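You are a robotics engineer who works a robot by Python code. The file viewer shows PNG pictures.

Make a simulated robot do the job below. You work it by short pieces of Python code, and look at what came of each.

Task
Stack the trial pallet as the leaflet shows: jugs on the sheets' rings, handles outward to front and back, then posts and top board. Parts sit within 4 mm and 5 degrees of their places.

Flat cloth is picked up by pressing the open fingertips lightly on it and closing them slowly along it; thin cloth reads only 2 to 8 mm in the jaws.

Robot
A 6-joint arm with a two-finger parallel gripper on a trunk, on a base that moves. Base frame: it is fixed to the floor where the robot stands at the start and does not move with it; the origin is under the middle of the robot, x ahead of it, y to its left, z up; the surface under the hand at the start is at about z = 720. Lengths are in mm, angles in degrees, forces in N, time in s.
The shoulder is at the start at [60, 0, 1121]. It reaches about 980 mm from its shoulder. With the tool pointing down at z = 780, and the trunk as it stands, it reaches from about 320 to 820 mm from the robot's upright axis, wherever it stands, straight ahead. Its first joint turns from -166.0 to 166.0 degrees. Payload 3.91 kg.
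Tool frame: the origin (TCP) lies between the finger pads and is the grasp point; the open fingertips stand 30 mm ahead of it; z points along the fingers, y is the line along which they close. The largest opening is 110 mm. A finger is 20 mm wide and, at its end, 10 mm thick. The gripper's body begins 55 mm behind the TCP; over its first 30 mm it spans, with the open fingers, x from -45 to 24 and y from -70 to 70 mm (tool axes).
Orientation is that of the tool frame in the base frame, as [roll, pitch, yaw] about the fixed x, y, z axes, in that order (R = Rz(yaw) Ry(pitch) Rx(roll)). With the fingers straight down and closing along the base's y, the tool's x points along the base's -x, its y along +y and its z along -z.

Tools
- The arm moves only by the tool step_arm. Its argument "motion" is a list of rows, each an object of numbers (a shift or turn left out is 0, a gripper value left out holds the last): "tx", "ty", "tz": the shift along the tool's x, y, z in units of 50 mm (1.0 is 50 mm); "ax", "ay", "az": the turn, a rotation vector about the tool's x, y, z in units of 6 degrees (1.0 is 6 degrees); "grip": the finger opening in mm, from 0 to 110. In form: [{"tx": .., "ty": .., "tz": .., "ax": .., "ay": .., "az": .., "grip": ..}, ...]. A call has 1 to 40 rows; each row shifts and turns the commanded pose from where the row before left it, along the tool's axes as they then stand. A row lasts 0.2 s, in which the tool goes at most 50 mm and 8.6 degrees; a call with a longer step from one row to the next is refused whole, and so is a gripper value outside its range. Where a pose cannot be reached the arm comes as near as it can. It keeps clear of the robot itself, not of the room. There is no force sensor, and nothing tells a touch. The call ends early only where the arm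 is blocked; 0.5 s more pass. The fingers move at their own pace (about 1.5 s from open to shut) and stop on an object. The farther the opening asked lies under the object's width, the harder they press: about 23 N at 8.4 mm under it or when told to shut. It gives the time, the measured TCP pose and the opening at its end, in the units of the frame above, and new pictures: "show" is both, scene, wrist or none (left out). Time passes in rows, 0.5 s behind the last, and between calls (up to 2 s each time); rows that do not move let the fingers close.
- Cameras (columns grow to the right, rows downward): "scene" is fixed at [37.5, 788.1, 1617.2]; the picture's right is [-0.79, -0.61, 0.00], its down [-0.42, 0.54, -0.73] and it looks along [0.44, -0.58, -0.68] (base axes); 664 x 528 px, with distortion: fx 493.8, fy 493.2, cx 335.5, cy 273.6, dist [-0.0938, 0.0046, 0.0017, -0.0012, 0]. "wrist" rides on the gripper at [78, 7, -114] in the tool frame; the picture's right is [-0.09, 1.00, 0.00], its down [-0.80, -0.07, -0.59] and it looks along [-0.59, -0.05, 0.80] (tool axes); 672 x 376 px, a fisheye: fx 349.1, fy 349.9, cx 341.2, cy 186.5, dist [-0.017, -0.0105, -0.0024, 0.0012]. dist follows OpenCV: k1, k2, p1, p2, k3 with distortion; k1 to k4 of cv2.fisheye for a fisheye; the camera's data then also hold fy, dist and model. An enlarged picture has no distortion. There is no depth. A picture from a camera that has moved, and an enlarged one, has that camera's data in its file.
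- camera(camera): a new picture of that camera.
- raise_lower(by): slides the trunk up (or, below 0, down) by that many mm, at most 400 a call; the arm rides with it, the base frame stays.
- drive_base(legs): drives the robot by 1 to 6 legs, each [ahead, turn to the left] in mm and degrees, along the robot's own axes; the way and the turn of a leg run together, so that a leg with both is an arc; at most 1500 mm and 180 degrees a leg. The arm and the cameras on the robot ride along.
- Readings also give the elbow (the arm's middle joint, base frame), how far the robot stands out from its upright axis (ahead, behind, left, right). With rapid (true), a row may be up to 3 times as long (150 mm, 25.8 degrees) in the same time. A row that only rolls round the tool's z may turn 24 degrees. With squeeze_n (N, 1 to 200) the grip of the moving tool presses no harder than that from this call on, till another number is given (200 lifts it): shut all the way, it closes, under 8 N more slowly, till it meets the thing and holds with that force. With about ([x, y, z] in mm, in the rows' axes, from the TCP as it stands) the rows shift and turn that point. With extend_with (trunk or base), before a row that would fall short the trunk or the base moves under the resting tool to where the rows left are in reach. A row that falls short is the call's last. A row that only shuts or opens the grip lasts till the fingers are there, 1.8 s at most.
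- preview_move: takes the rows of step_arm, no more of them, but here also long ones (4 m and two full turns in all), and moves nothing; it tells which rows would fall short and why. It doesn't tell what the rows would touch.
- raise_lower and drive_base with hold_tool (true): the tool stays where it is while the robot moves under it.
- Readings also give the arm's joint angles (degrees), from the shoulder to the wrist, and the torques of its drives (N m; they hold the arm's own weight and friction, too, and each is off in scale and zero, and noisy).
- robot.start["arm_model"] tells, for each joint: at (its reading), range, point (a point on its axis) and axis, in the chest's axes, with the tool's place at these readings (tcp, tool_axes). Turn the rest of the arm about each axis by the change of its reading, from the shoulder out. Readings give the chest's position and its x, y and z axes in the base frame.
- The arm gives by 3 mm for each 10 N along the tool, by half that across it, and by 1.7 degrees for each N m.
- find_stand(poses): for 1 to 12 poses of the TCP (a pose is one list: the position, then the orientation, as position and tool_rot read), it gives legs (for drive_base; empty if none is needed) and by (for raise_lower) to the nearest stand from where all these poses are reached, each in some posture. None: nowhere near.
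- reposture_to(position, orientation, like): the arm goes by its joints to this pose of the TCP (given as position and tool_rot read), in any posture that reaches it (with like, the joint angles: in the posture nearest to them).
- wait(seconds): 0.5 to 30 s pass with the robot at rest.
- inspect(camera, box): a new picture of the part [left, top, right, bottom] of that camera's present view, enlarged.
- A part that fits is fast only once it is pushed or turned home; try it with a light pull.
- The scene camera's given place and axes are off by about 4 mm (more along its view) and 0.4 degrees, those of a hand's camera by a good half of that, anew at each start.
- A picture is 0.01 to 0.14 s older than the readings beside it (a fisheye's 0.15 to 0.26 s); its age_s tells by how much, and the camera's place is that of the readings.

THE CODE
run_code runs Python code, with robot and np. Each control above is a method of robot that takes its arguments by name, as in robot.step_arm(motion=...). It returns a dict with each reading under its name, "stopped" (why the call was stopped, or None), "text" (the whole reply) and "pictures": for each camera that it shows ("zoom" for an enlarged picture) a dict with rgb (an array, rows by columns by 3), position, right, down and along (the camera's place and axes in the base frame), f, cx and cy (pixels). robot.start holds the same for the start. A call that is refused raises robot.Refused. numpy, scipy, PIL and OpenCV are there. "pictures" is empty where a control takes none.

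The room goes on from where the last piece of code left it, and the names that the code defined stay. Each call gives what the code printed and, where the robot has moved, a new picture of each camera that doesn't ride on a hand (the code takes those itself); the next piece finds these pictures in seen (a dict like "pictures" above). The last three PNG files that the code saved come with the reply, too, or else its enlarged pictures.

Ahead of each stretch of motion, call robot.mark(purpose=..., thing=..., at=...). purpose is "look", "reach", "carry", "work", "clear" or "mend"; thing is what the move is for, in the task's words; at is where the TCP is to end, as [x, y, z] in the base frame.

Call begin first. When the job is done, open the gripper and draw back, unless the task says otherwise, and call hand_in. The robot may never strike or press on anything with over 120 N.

Request:
begin()

```text
The code runs in /workdir/runs/start0.
time_s: 0.0
position: [311.2, -361.3, 1151.2]
tool_rot: [179.9, 0.0, -180.0]
grip_width: 110.1
joint angles: [55.2, 9.1, 0.0, 111.1, 0.0, 59.8, -55.2]
joint torques: [0.3, -13.48, 0.73, -8.25, -0.03, -0.02, -0.04]
elbow: [118.9, -82.4, 1510.3]
trunk travel left (down, up): [-546.0, 64.0]
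robot x, y, heading: [-5.5, -0.1, 0.1]
stands out: [366.0, 260.0, 263.0, 431.0]
chest position: [-1.5, 0.0, 1120.7]
chest axes: [[1.0, 0.0, 0.0], [0.0, 1.0, 0.0], [0.0, 0.0, 1.0]]
at 0 s; pictures: scene
```

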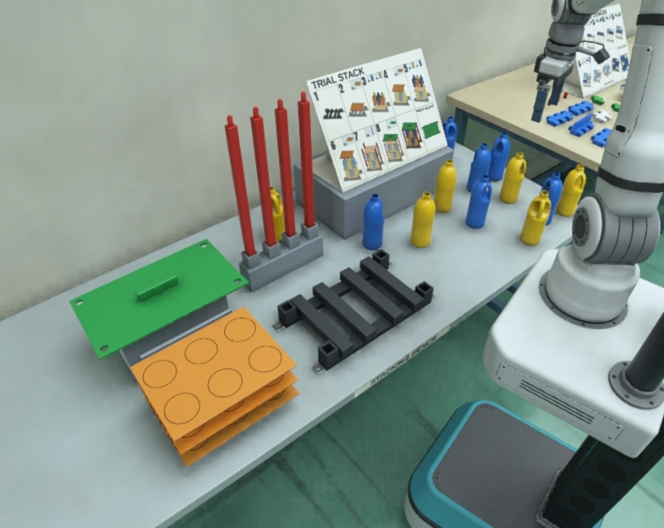

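```python
import json
from PIL import Image
print({k:v for k,v in robot.start.items() if k not in('pictures',)})
p=robot.start['pictures']
for k,v in p.items(): print(k,{a:b for a,b in v.items() if a!='rgb'})
r=robot.inspect(camera='scene',box=[300,40,450,200])
Image.fromarray(r['pictures']['zoom']['rgb']).save('leaf.png')
print(r['text'])
print({a:b for a,b in r['pictures']['zoom'].items() if a!='rgb'}, r['pictures']['zoom']['rgb'].shape)
r=robot.camera(camera='wrist')
Image.fromarray(r['pictures']['wrist']['rgb']).save('w.png')
print({a:b for a,b in r['pictures']['wrist'].items() if a!='rgb'})
```

```text
{'stopped': None, 'text': 'time_s: 0.0\nposition: [311.2, -361.3, 1151.2]\ntool_rot: [179.9, 0.0, -180.0]\ngrip_width: 110.1\njoint angles: [55.2, 9.1, 0.0, 111.1, 0.0, 59.8, -55.2]\njoint torques: [0.3, -13.48, 0.73, -8.25, -0.03, -0.02, -0.04]\nelbow: [118.9, -82.4, 1510.3]\ntrunk travel left (down, up): [-546.0, 64.0]\nrobot x, y, heading: [-5.5, -0.1, 0.1]\nstands out: [366.0, 260.0, 263.0, 431.0]\nchest position: [-1.5, 0.0, 1120.7]\nchest axes: [[1.0, 0.0, 0.0], [0.0, 1.0, 0.0], [0.0, 0.0, 1.0]]', 'time_s': 0.0, 'position': [311.2, -361.3, 1151.2], 'tool_rot': [179.9, 0.0, -180.0], 'grip_width': 110.1, 'joint angles': [55.2, 9.1, 0.0, 111.1, 0.0, 59.8, -55.2], 'joint torques': [0.3, -13.48, 0.73, -8.25, -0.03, -0.02, -0.04], 'elbow': [118.9, -82.4, 1510.3], 'trunk travel left (down, up)': [-546.0, 64.0], 'robot x, y, heading': [-5.5, -0.1, 0.1], 'stands out': [366.0, 260.0, 263.0, 431.0], 'chest position': [-1.5, 0.0, 1120.7], 'chest axes': [[1.0, 0.0, 0.0], [0.0, 1.0, 0.0], [0.0, 0.0, 1.0]], 'arm_model': {'at': [55.23, 9.06, 0.0, 111.12, 0.0, 59.83, -55.23], 'range': [[-164.0, 164.0], [-84.0, 118.0], [0.0, 0.0], [2.0, 147.0], [-164.0, 164.0], [-115.0, 115.0],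 [-172.0, 172.0]], 'point': [[60.0, 0.0, -159.8], [60.0, 0.0, 0.2], [70.7, -15.5, 118.7], [117.1, -82.4, 389.2], [186.4, -182.0, 362.4], [310.4, -360.7, 235.9], [310.4, -360.7, 165.9]], 'axis': [[0.0, 0.0, -1.0], [0.8214, 0.5703, 0.0], [0.0, 0.0, 0.0], [0.8214, 0.5703, 0.0], [0.493, -0.7101, -0.5026], [0.8214, 0.5703, -0.0001], [-0.0001, 0.0, -1.0]], 'slides': [False, False, False, False, False, False, False], 'tcp': [310.4, -360.7, 30.9], 'tool_axes': [[-1.0, 0.0, 0.0001], [0.0, 1.0, 0.0], [-0.0001, 0.0, -1.0]]}}
scene {'position': array([  37.5,  788.1, 1617.2]), 'right': array([-0.7948, -0.6069,  0.    ]), 'down': array([-0.4152,  0.5437, -0.7294]), 'along': array([ 0.4427, -0.5797, -0.6841]), 'f': 493.8, 'cx': 335.5, 'cy': 273.6, 'fy': 493.2, 'dist': array([-0.0938,  0.0046,  0.0017, -0.0012,  0.    ]), 'model': 'radial', 'age_s': 0.045}
wrist {'position': array([ 233.2, -353. , 1265.6]), 'right': array([8.800e-02, 9.961e-01, 5.000e-04]), 'down': array([ 0.8015, -0.0711,  0.5938]), 'along': array([ 0.5915, -0.052 , -0.8046]), 'f': 349.1, 'cx': 341.2, 'cy': 186.5, 'fy': 349.9, 'dist': array([-0.017 , -0.0105, -0.0024,  0.0012]), 'model': 'fisheye', 'age_s': 0.216}
3.13 times; it has an f, cx and cy of its own
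{'position': array([  37.5,  788.1, 1617.2]), 'right': array([-0.7948, -0.6069,  0.    ]), 'down': array([-0.4152,  0.5437, -0.7294]), 'along': array([ 0.4427, -0.5797, -0.6841]), 'f': 1545.3, 'cx': 203.6, 'cy': 754.9, 'age_s': 0.045} (524, 664, 3)
{'position': array([ 233.2, -353. , 1265.6]), 'right': array([8.800e-02, 9.961e-01, 5.000e-04]), 'down': array([ 0.8015, -0.0711,  0.5938]), 'along': array([ 0.5915, -0.052 , -0.8046]), 'f': 349.1, 'cx': 341.2, 'cy': 186.5, 'fy': 349.9, 'dist': array([-0.017 , -0.0105, -0.0024,  0.0012]), 'model': 'fisheye', 'age_s': 0.216}
at 0 s; pictures: leaf.png, w.png
```

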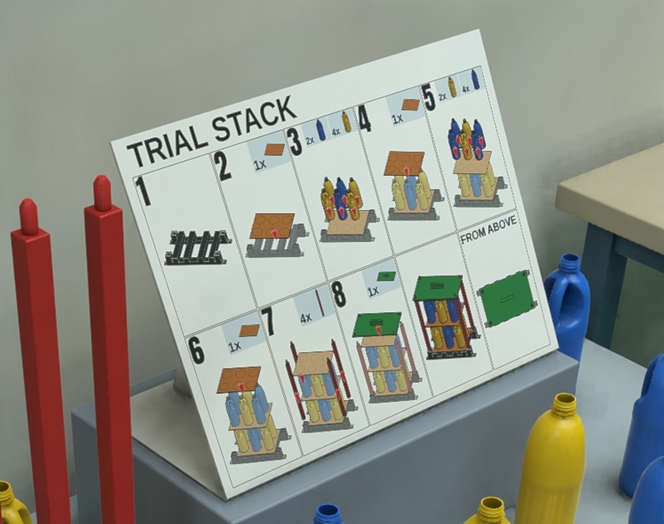

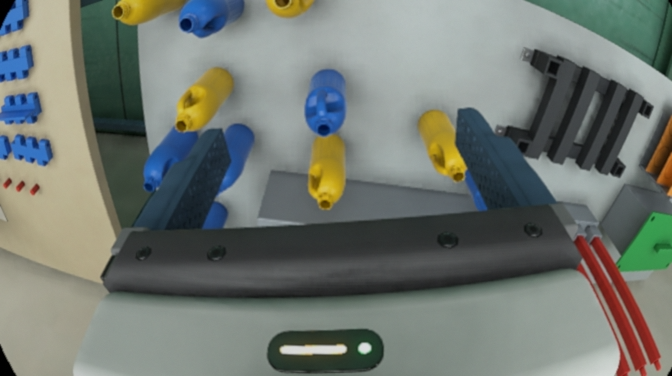

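```python
def zoom(box,name,cam='scene',up=1):
    r=robot.inspect(camera=cam,box=box)
    z=r['pictures']['zoom']
    im=Image.fromarray(z['rgb'])
    if up!=1: im=im.resize((int(im.width*up),int(im.height*up)),Image.LANCZOS)
    im.save(name)
    return z
z1=zoom([360,55,440,120],'a.png',up=1.6)
z2=zoom([325,120,405,185],'b.png',up=1.6)
z3=zoom([375,105,450,170],'c.png',up=1.6)
```

```text
at 0 s; pictures: a.png, b.png, c.png
```

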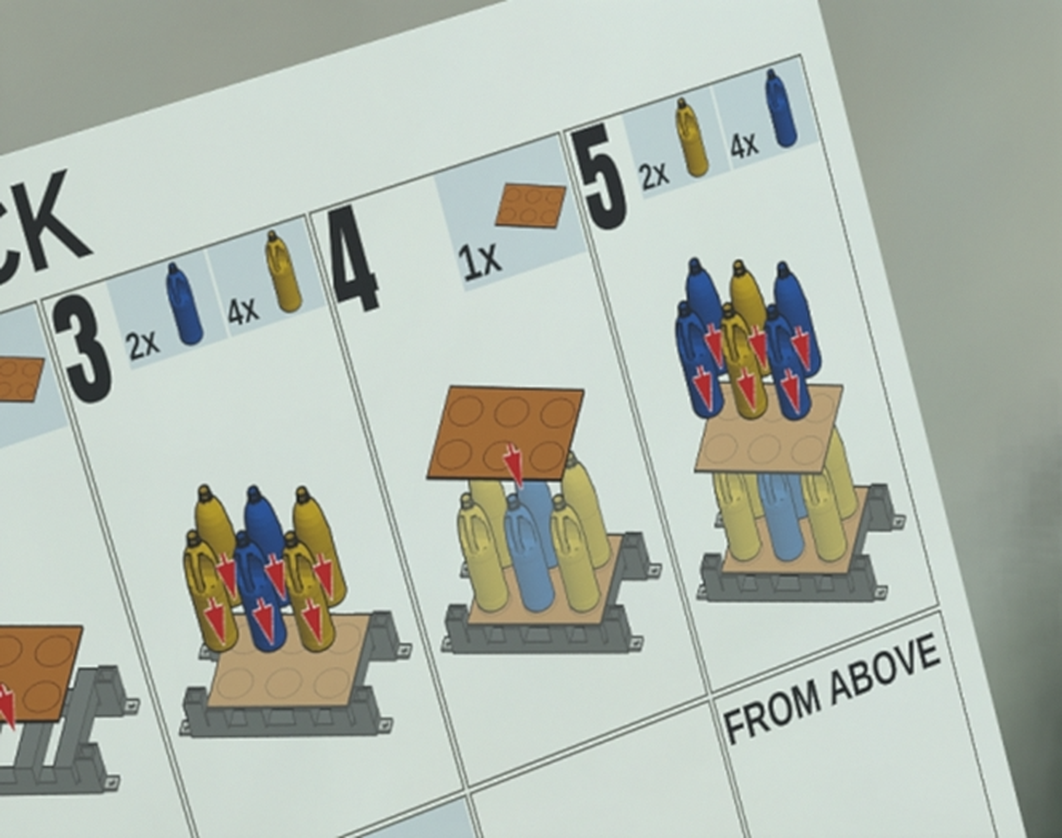

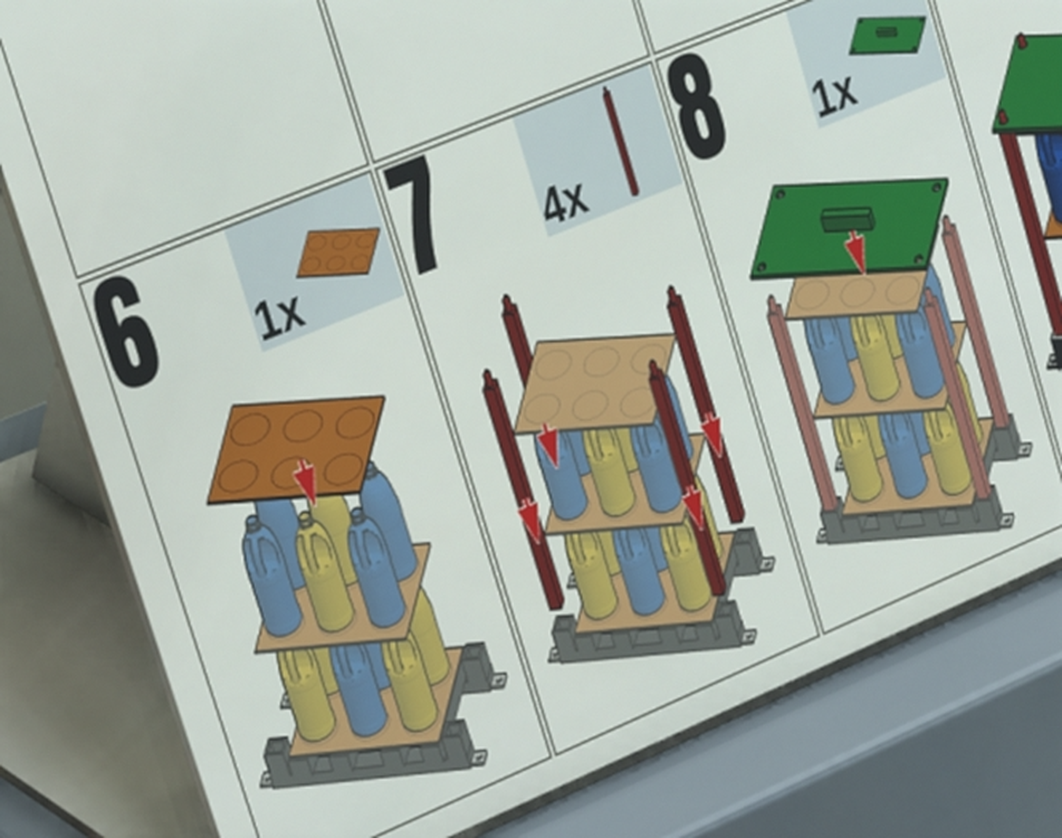

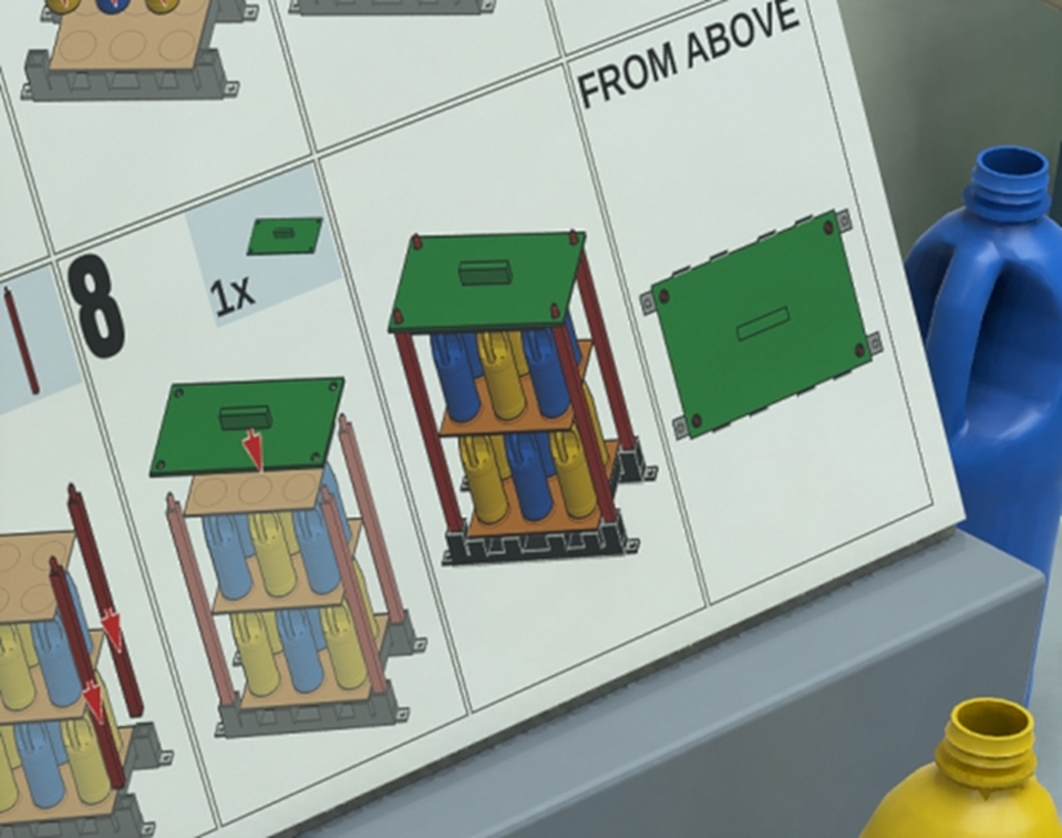

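```python
z1=zoom([260,235,450,385],'a.png',up=1.6)
z2=zoom([60,230,320,470],'b.png',up=1.6)
z3=zoom([400,100,600,260],'c.png',up=1.6)
```

```text
at 0 s; pictures: a.png, b.png, c.png
```

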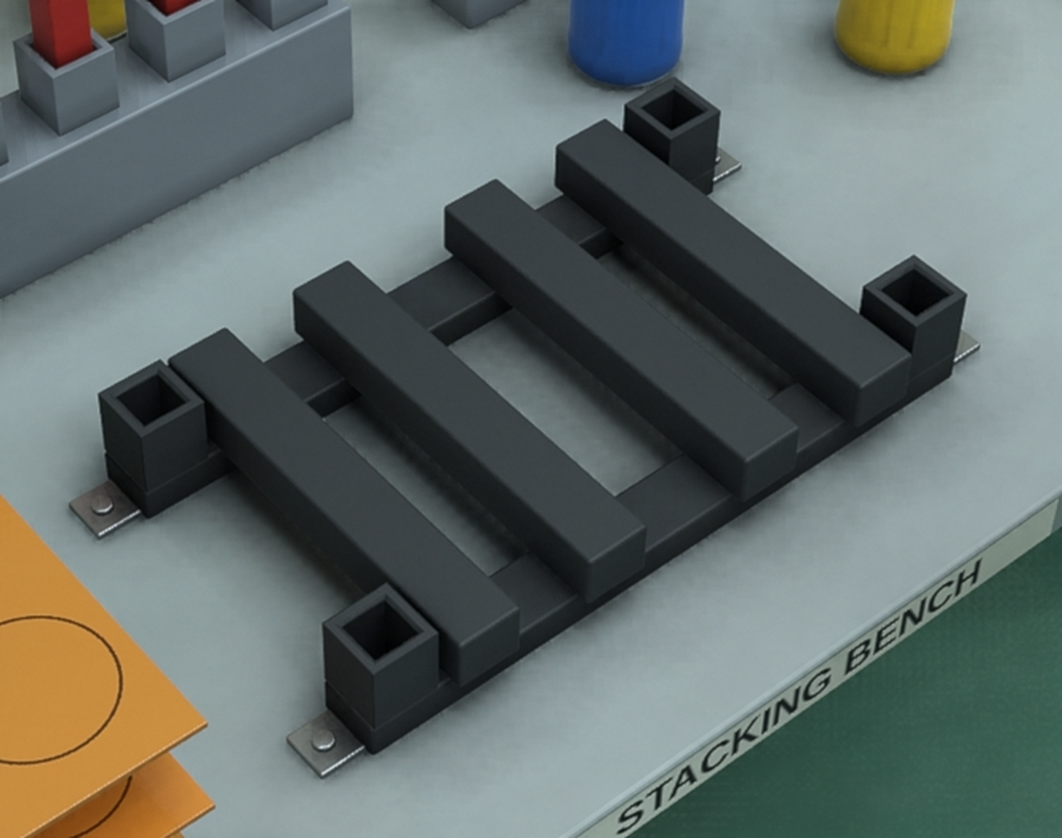

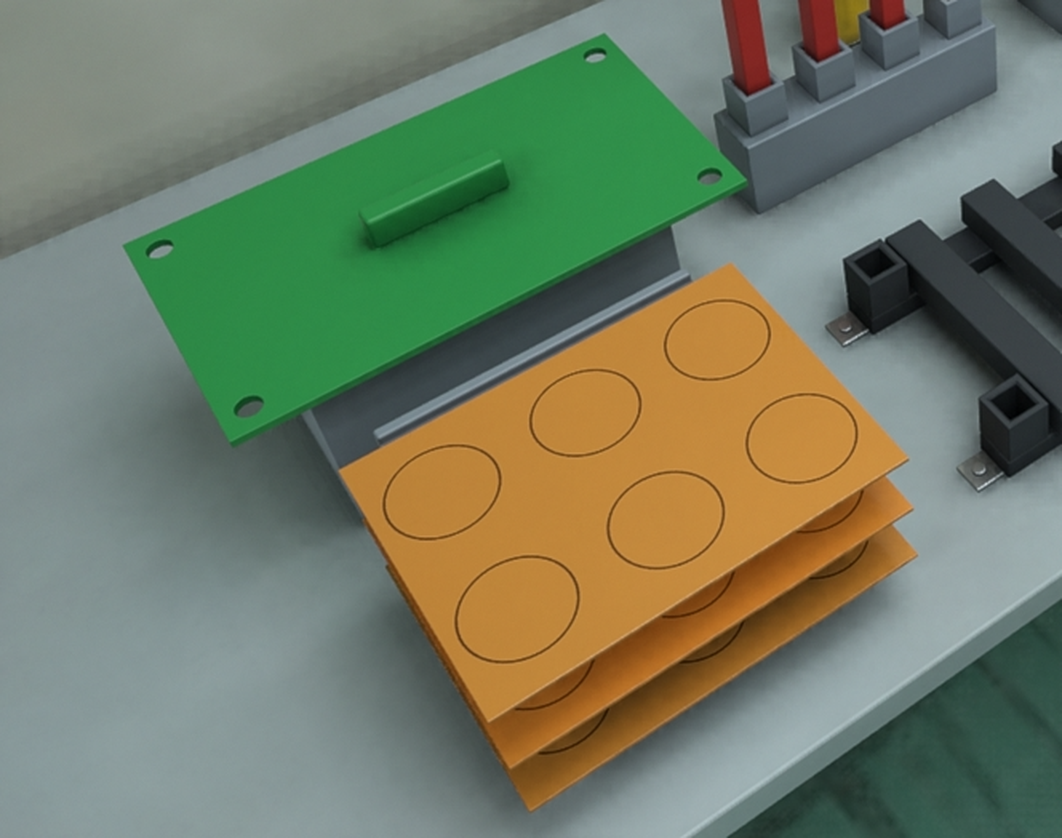

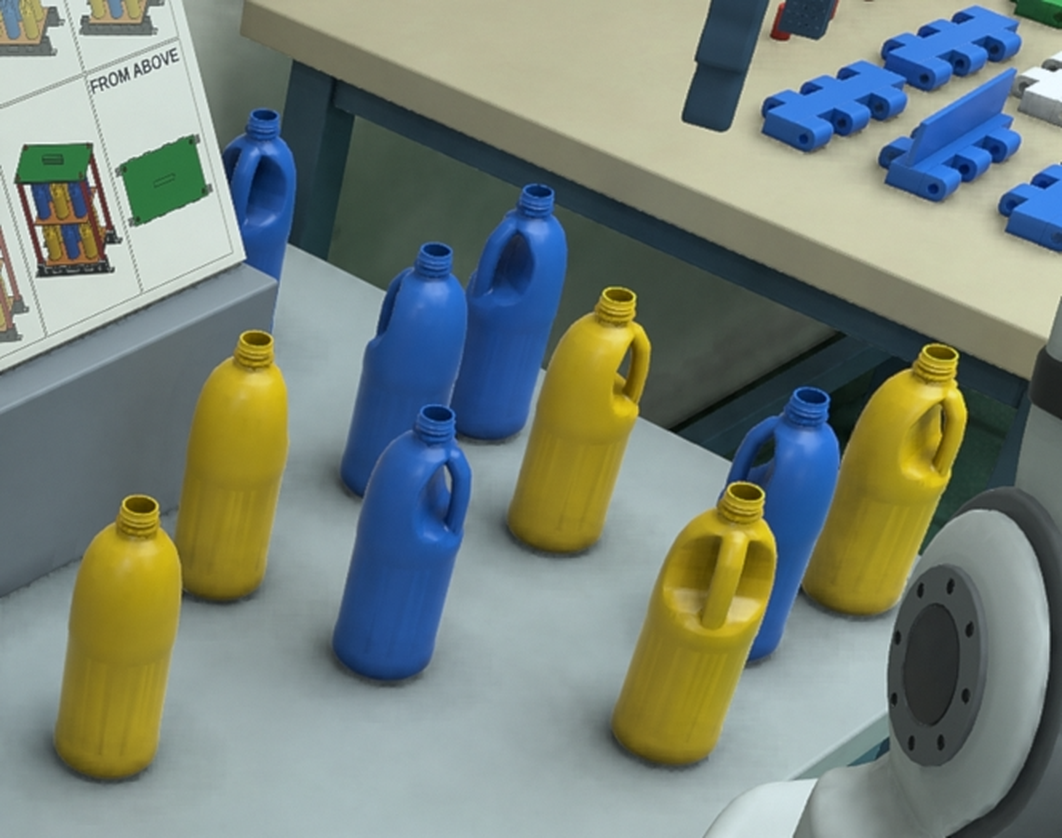

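```python
z4=zoom([200,85,360,300],'a.png',up=1.6)
z5=zoom([110,290,310,470],'b.png',up=1.6)
z6=zoom([315,70,385,130],'c.png',up=1.6)
```

```text
at 0 s; pictures: a.png, b.png, c.png
```

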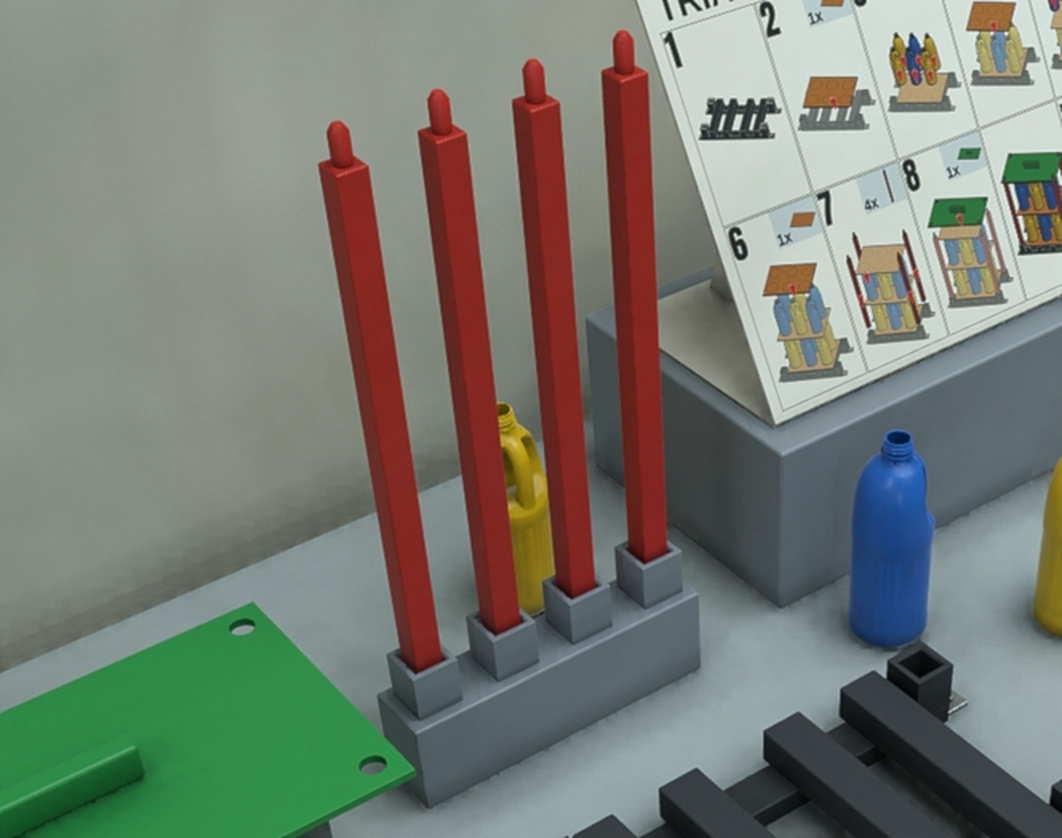

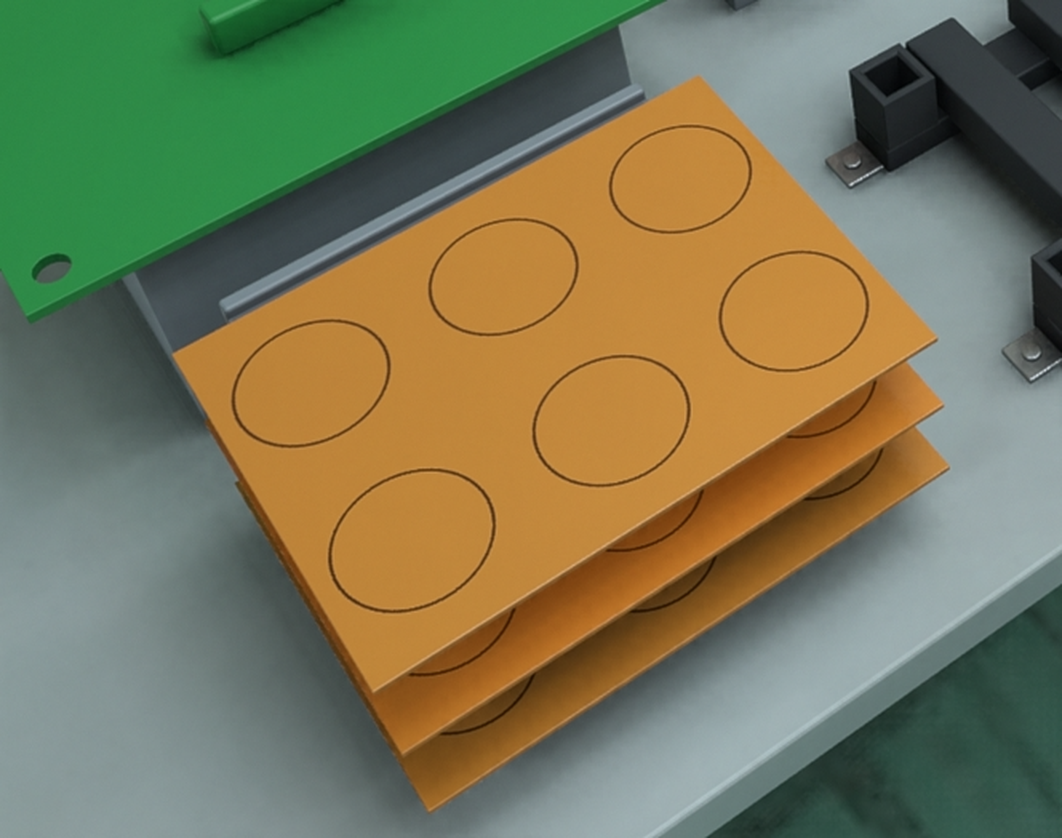

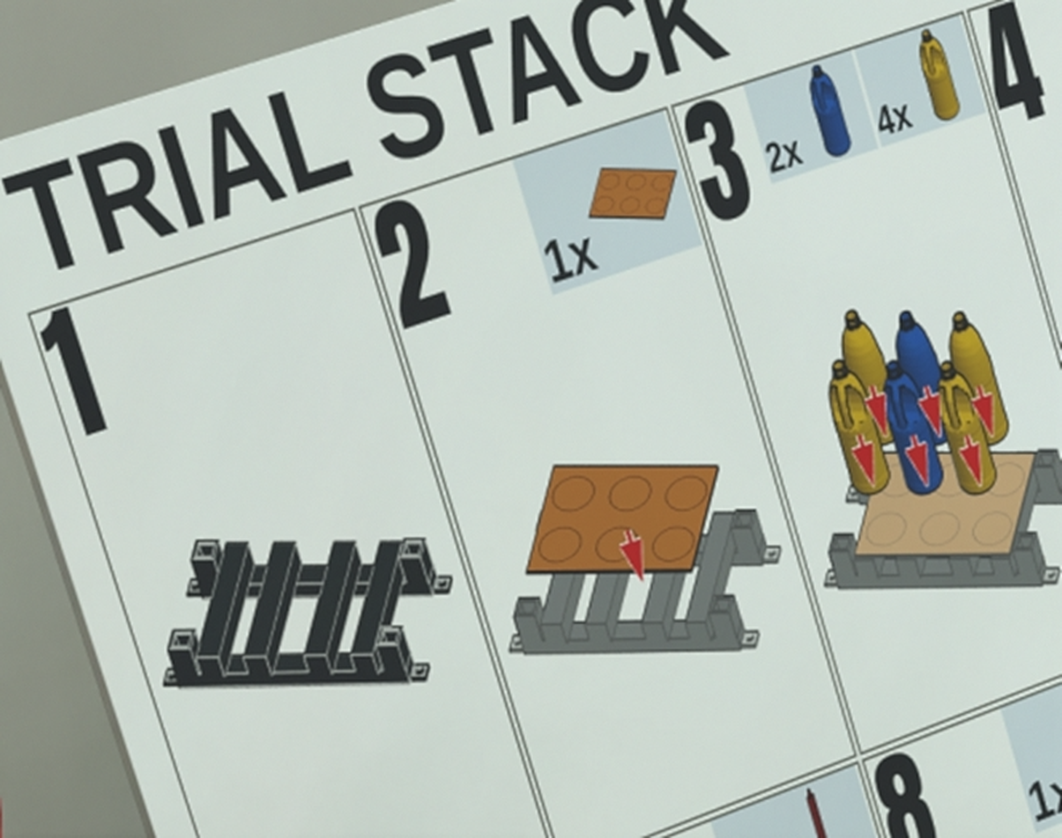

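```python
import cv2, pickle
from scipy.spatial.transform import Rotation as Rot
from scipy.optimize import least_squares
np.set_printoptions(precision=2,suppress=True,linewidth=160)
def ray(c,u,v):
    m=c.get('model')
    fy=c.get('fy',c['f'])
    if m=='fisheye':
        K=np.array([[c['f'],0,c['cx']],[0,fy,c['cy']],[0,0,1.]])
        xd=(u-c['cx'])/c['f']; yd=(v-c['cy'])/fy; td=np.hypot(xd,yd); t=td; k=c['dist']
        for i in range(30): t=td/(1+k[0]*t**2+k[1]*t**4+k[2]*t**6+k[3]*t**8)
        d=np.array([np.sin(t)*xd/max(td,1e-9),np.sin(t)*yd/max(td,1e-9),np.cos(t)])
    elif m=='radial':
        K=np.array([[c['f'],0,c['cx']],[0,fy,c['cy']],[0,0,1.]])
        xy=cv2.undistortPointsIter(np.array([[[u,v]]],float),K,np.array(c['dist']),None,None,(3,50,1e-9))[0,0]
        d=np.array([xy[0],xy[1],1])
    else: d=np.array([(u-c['cx'])/c['f'],(v-c['cy'])/fy,1])
    w=d[0]*np.array(c['right'])+d[1]*np.array(c['down'])+d[2]*np.array(c['along'])
    return np.array(c['position'],float),w/np.linalg.norm(w)
def proj(c,P):
    P=np.atleast_2d(np.array(P,float))-np.array(c['position'])
    X=np.stack([P@np.array(c['right']),P@np.array(c['down']),P@np.array(c['along'])],1)
    m=c.get('model'); fy=c.get('fy',c['f'])
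    if m=='fisheye':
        r=np.hypot(X[:,0],X[:,1]); t=np.arctan2(r,X[:,2]); k=c['dist']
        td=t*(1+k[0]*t**2+k[1]*t**4+k[2]*t**6+k[3]*t**8)
        x=td*X[:,0]/np.maximum(r,1e-9); y=td*X[:,1]/np.maximum(r,1e-9)
    else:
        x=X[:,0]/X[:,2]; y=X[:,1]/X[:,2]
        if m=='radial':
            k1,k2,p1,p2,k3=c['dist']; r2=x*x+y*y; s=1+k1*r2+k2*r2**2+k3*r2**3
            x,y=x*s+2*p1*x*y+p2*(r2+2*x*x), y*s+p1*(r2+2*y*y)+2*p2*x*y
    return np.stack([c['f']*x+c['cx'],fy*y+c['cy']],1)
def onz(c,u,v,z):
    o,d=ray(c,u,v); return o+d*(z-o[2])/d[2]
def tri(rays):
    A=np.zeros((3,3));b=np.zeros(3)
    for o,d in rays:
        M=np.eye(3)-np.outer(d,d);A+=M;b+=M@o
    P=np.linalg.solve(A,b)
    return P,[np.linalg.norm(np.cross(P-o,d)) for o,d in rays]
def upc(z,up):
    # camera record for an upscaled image
    c=dict(z); c['f']=z['f']*up; c['cx']=(z['cx']+.5)*up-.5; c['cy']=(z['cy']+.5)*up-.5
    if 'fy' in z: c['fy']=z['fy']*up
    c['rgb']=np.array(Image.fromarray(z['rgb']).resize((int(round(z['rgb'].shape[1]*up)),int(round(z['rgb'].shape[0]*up))),Image.BICUBIC))
    return c
Z={}
def zoom(box,key,cam='scene',up=1.5,name=None):
    z=robot.inspect(camera=cam,box=[int(b) for b in box])['pictures']['zoom']
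    c=upc(z,up) if up!=1 else z
    Z[key]=c
    if name!='': Image.fromarray(c['rgb']).save(name or (key+'.png'))
    return c
S0=robot.start['pictures']['scene']
W0=robot.camera(camera='wrist')['pictures']['wrist']
zoom([490,35,672,195],'w0pal','wrist')
zoom([100,0,360,235],'w0jug','wrist')
zoom([265,240,445,380],'s0pal')
for k in Z: print(k,Z[k]['rgb'].shape,Z[k]['f'])
```

```text
w0pal (1008, 1008, 3) 807.75
w0jug (1008, 1008, 3) 969.1500000000001
s0pal (786, 996, 3) 2712.0
at 0 s; pictures: w0pal.png, w0jug.png, s0pal.png
```

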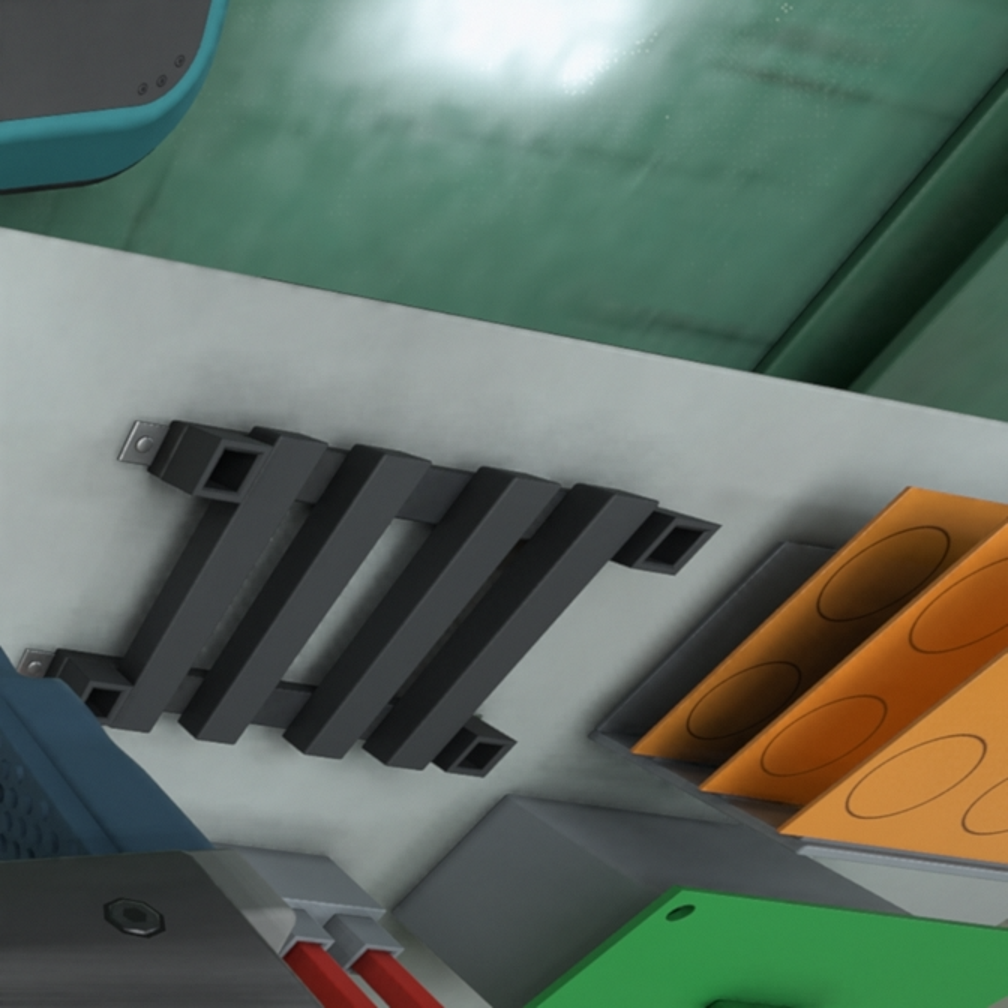

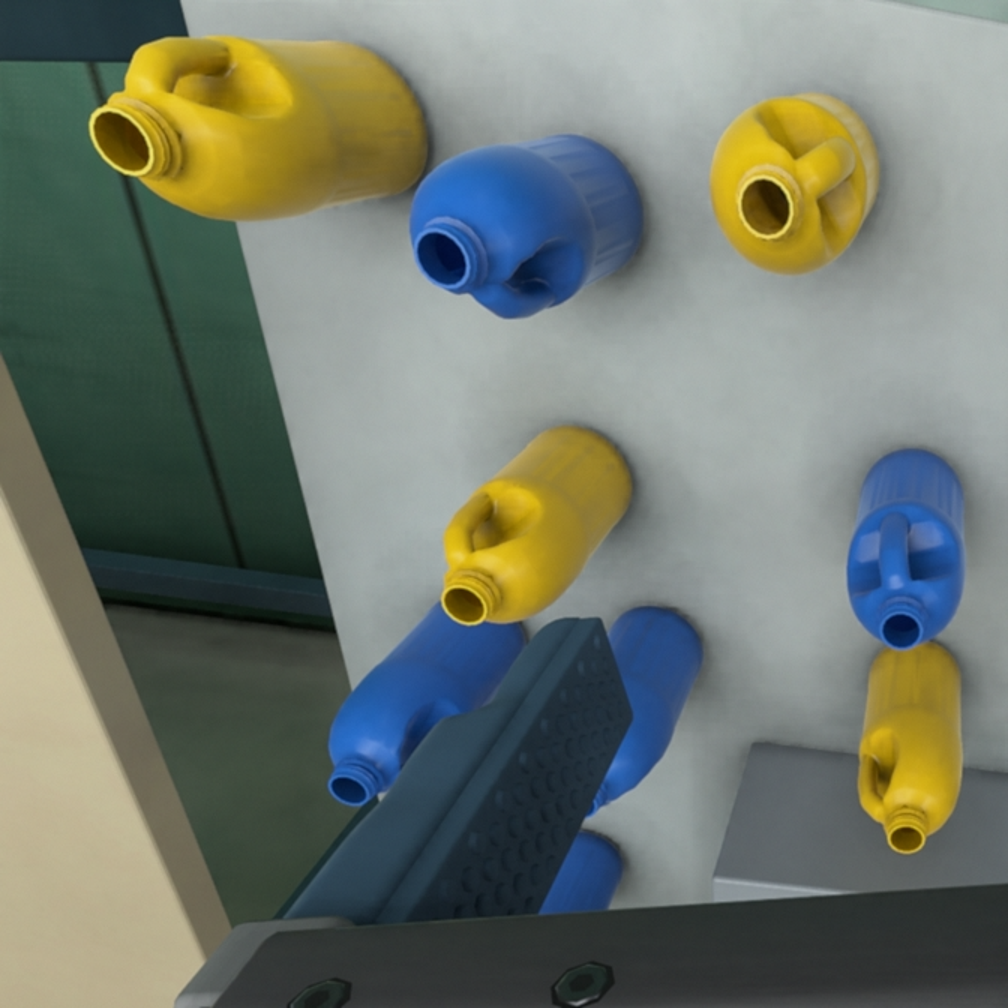

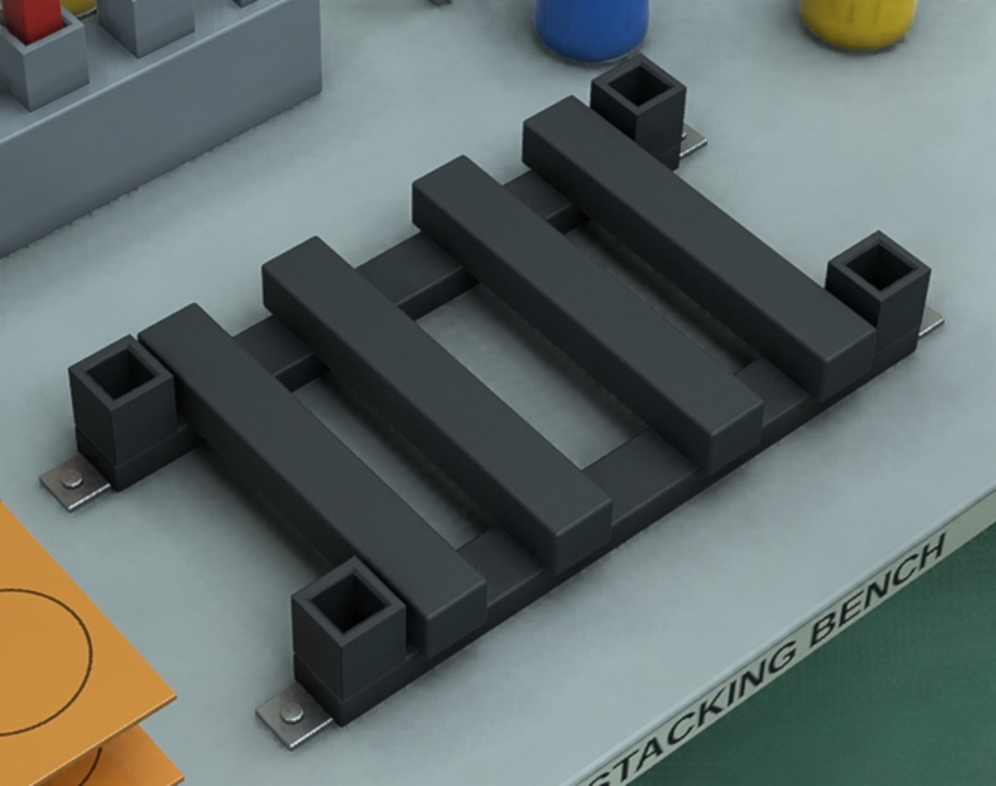

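```python
sp=Z['s0pal'];wp=Z['w0pal']
for n,a,b in [('NL',(348,601),(667,542)),('NR',(879,268),(231,471)),('FL',(121,374),(481,753)),('FR',(639,86),(104,700)),('boltNR',(923,319),(145,442))]:
    print(n,*tri([ray(sp,*a),ray(wp,*b)]))
zoom([400,110,600,260],'s0jug')
zoom([120,295,310,470],'s0sheet')
zoom([590,90,672,260],'w0sheet','wrist')
```

```text
NL [454.98 267.64 770.27] [np.float64(0.3850923640505791), np.float64(0.38509236405018255)]
NR [383.8  -18.26 774.46] [np.float64(2.5338766805082136), np.float64(2.5338766805081403)]
FL [604.84 232.39 773.24] [np.float64(0.2738525890819333), np.float64(0.27385258908201854)]
FR [532.46 -53.71 776.77] [np.float64(0.8019083874402139), np.float64(0.8019083874404909)]
boltNR [373.02 -46.39 728.03] [np.float64(5.227889603150273), np.float64(5.2278896031502)]
at 0 s; pictures: s0jug.png, s0sheet.png, w0sheet.png
```

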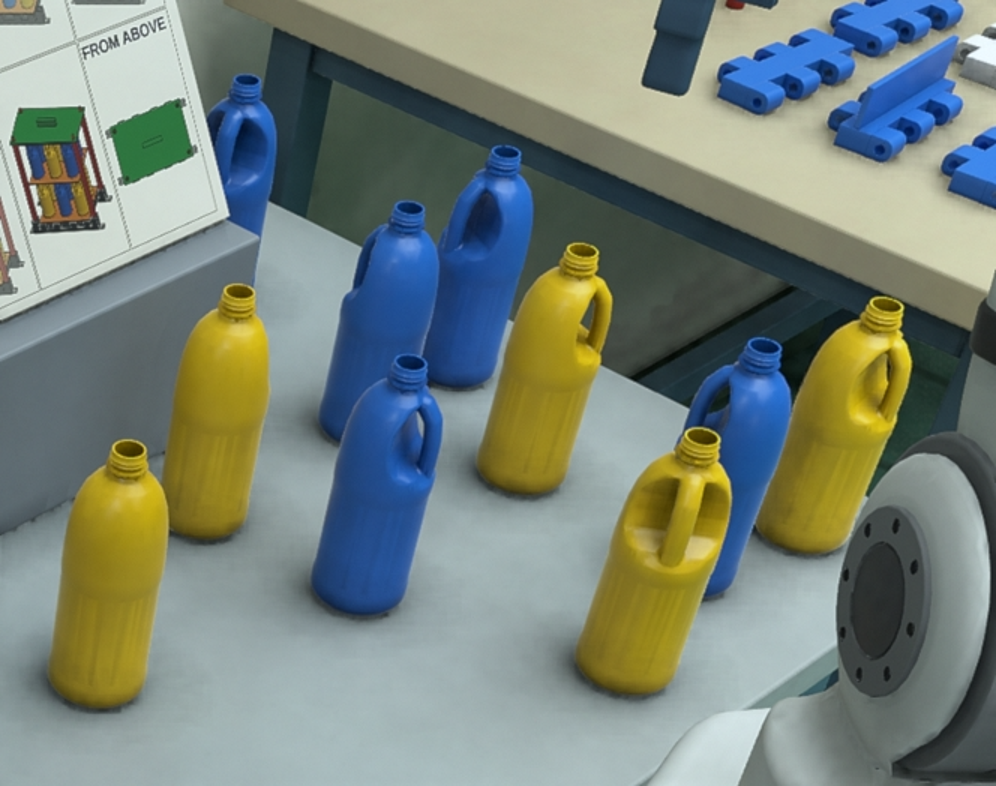

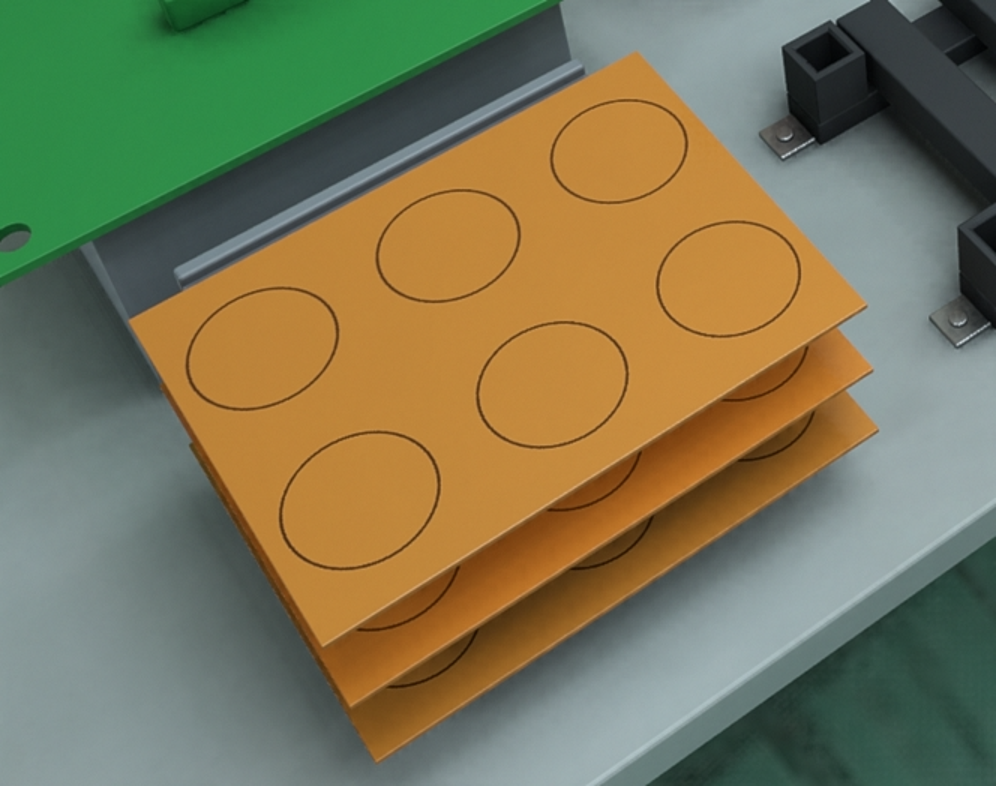

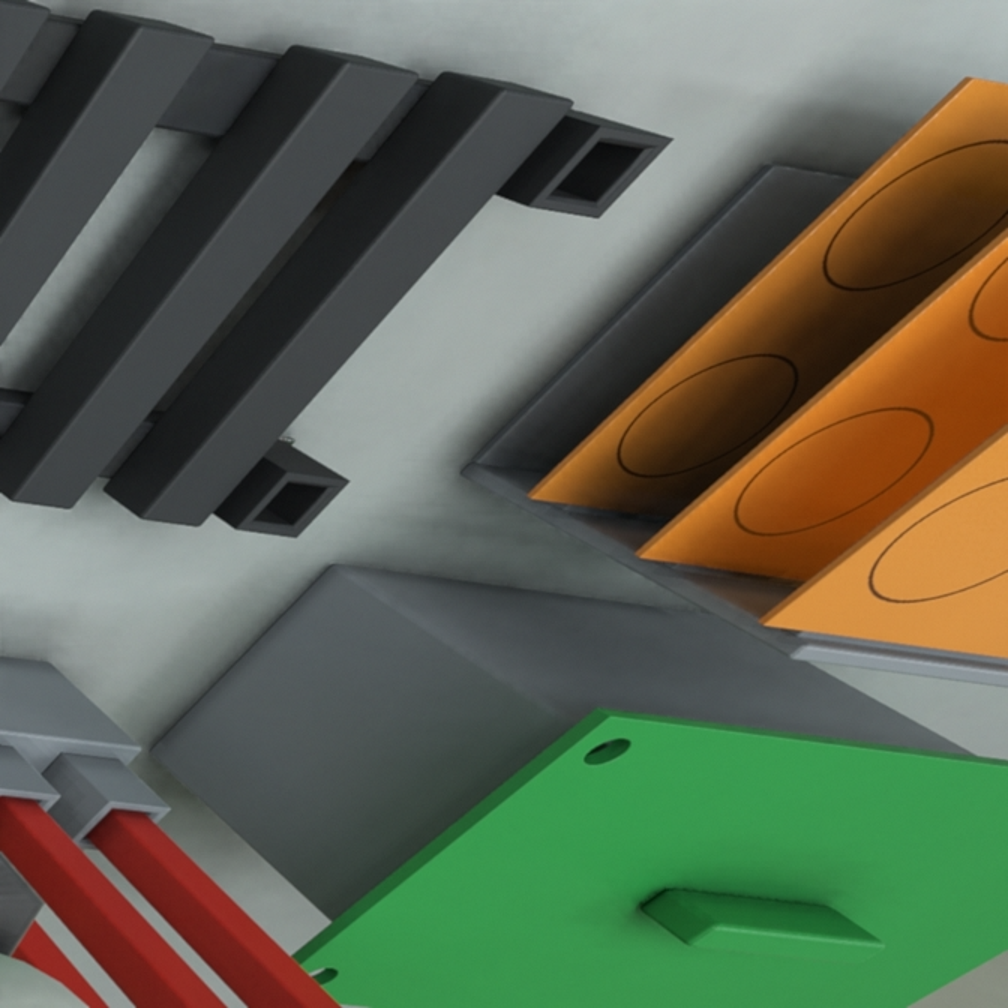

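```python
sj=Z['s0jug'];wj=Z['w0jug']
for n,a,b in [('Y1',(885,305),(121,139)),('B1',(763,346),(444,258)),('Y2',(701,437),(767,207)),('Y3',(582,251),(465,603)),('B2',(409,362),(902,629)),('B3',(505,153),(351,787)),('Y4',(238,292),(906,838))]:
    print(n,*tri([ray(sj,*a),ray(wj,*b)]))
ss=Z['s0sheet'];ws=Z['w0sheet']
print('top far right',*tri([ray(ss,637,52),ray(ws,763,625)]))
print('bot near right',*tri([ray(ss,878,430),ray(ws,968,78)]))
zoom([60,230,260,370],'s0board')
zoom([215,85,335,180],'s0posttop')
zoom([225,190,335,295],'s0postbot')
```

```text
Y1 [ 222.1  -619.51  893.45] [np.float64(4.954340056390426), np.float64(4.954340056390518)]
B1 [ 263.97 -528.51  894.9 ] [np.float64(4.508163245454175), np.float64(4.508163245454071)]
Y2 [ 259.38 -416.85  892.88] [np.float64(4.199835087044438), np.float64(4.199835087044501)]
Y3 [ 387.84 -567.19  898.1 ] [np.float64(3.035565298778748), np.float64(3.035565298778838)]
B2 [ 418.69 -389.68  894.35] [np.float64(1.870310286071505), np.float64(1.8703102860716698)]
B3 [ 474.24 -654.4   900.71] [np.float64(1.634468815125673), np.float64(1.63446881512559)]
Y4 [ 534.07 -401.13  893.68] [np.float64(1.087304983704278), np.float64(1.0873049837046516)]
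top far right [616.2  345.9  863.33] [np.float64(0.4257737355605299), np.float64(0.4257737355603362)]
bot near right [432.39 391.47 767.39] [np.float64(1.0888623982740262), np.float64(1.0888623982740595)]
at 0 s; pictures: s0board.png, s0posttop.png, s0postbot.png
```

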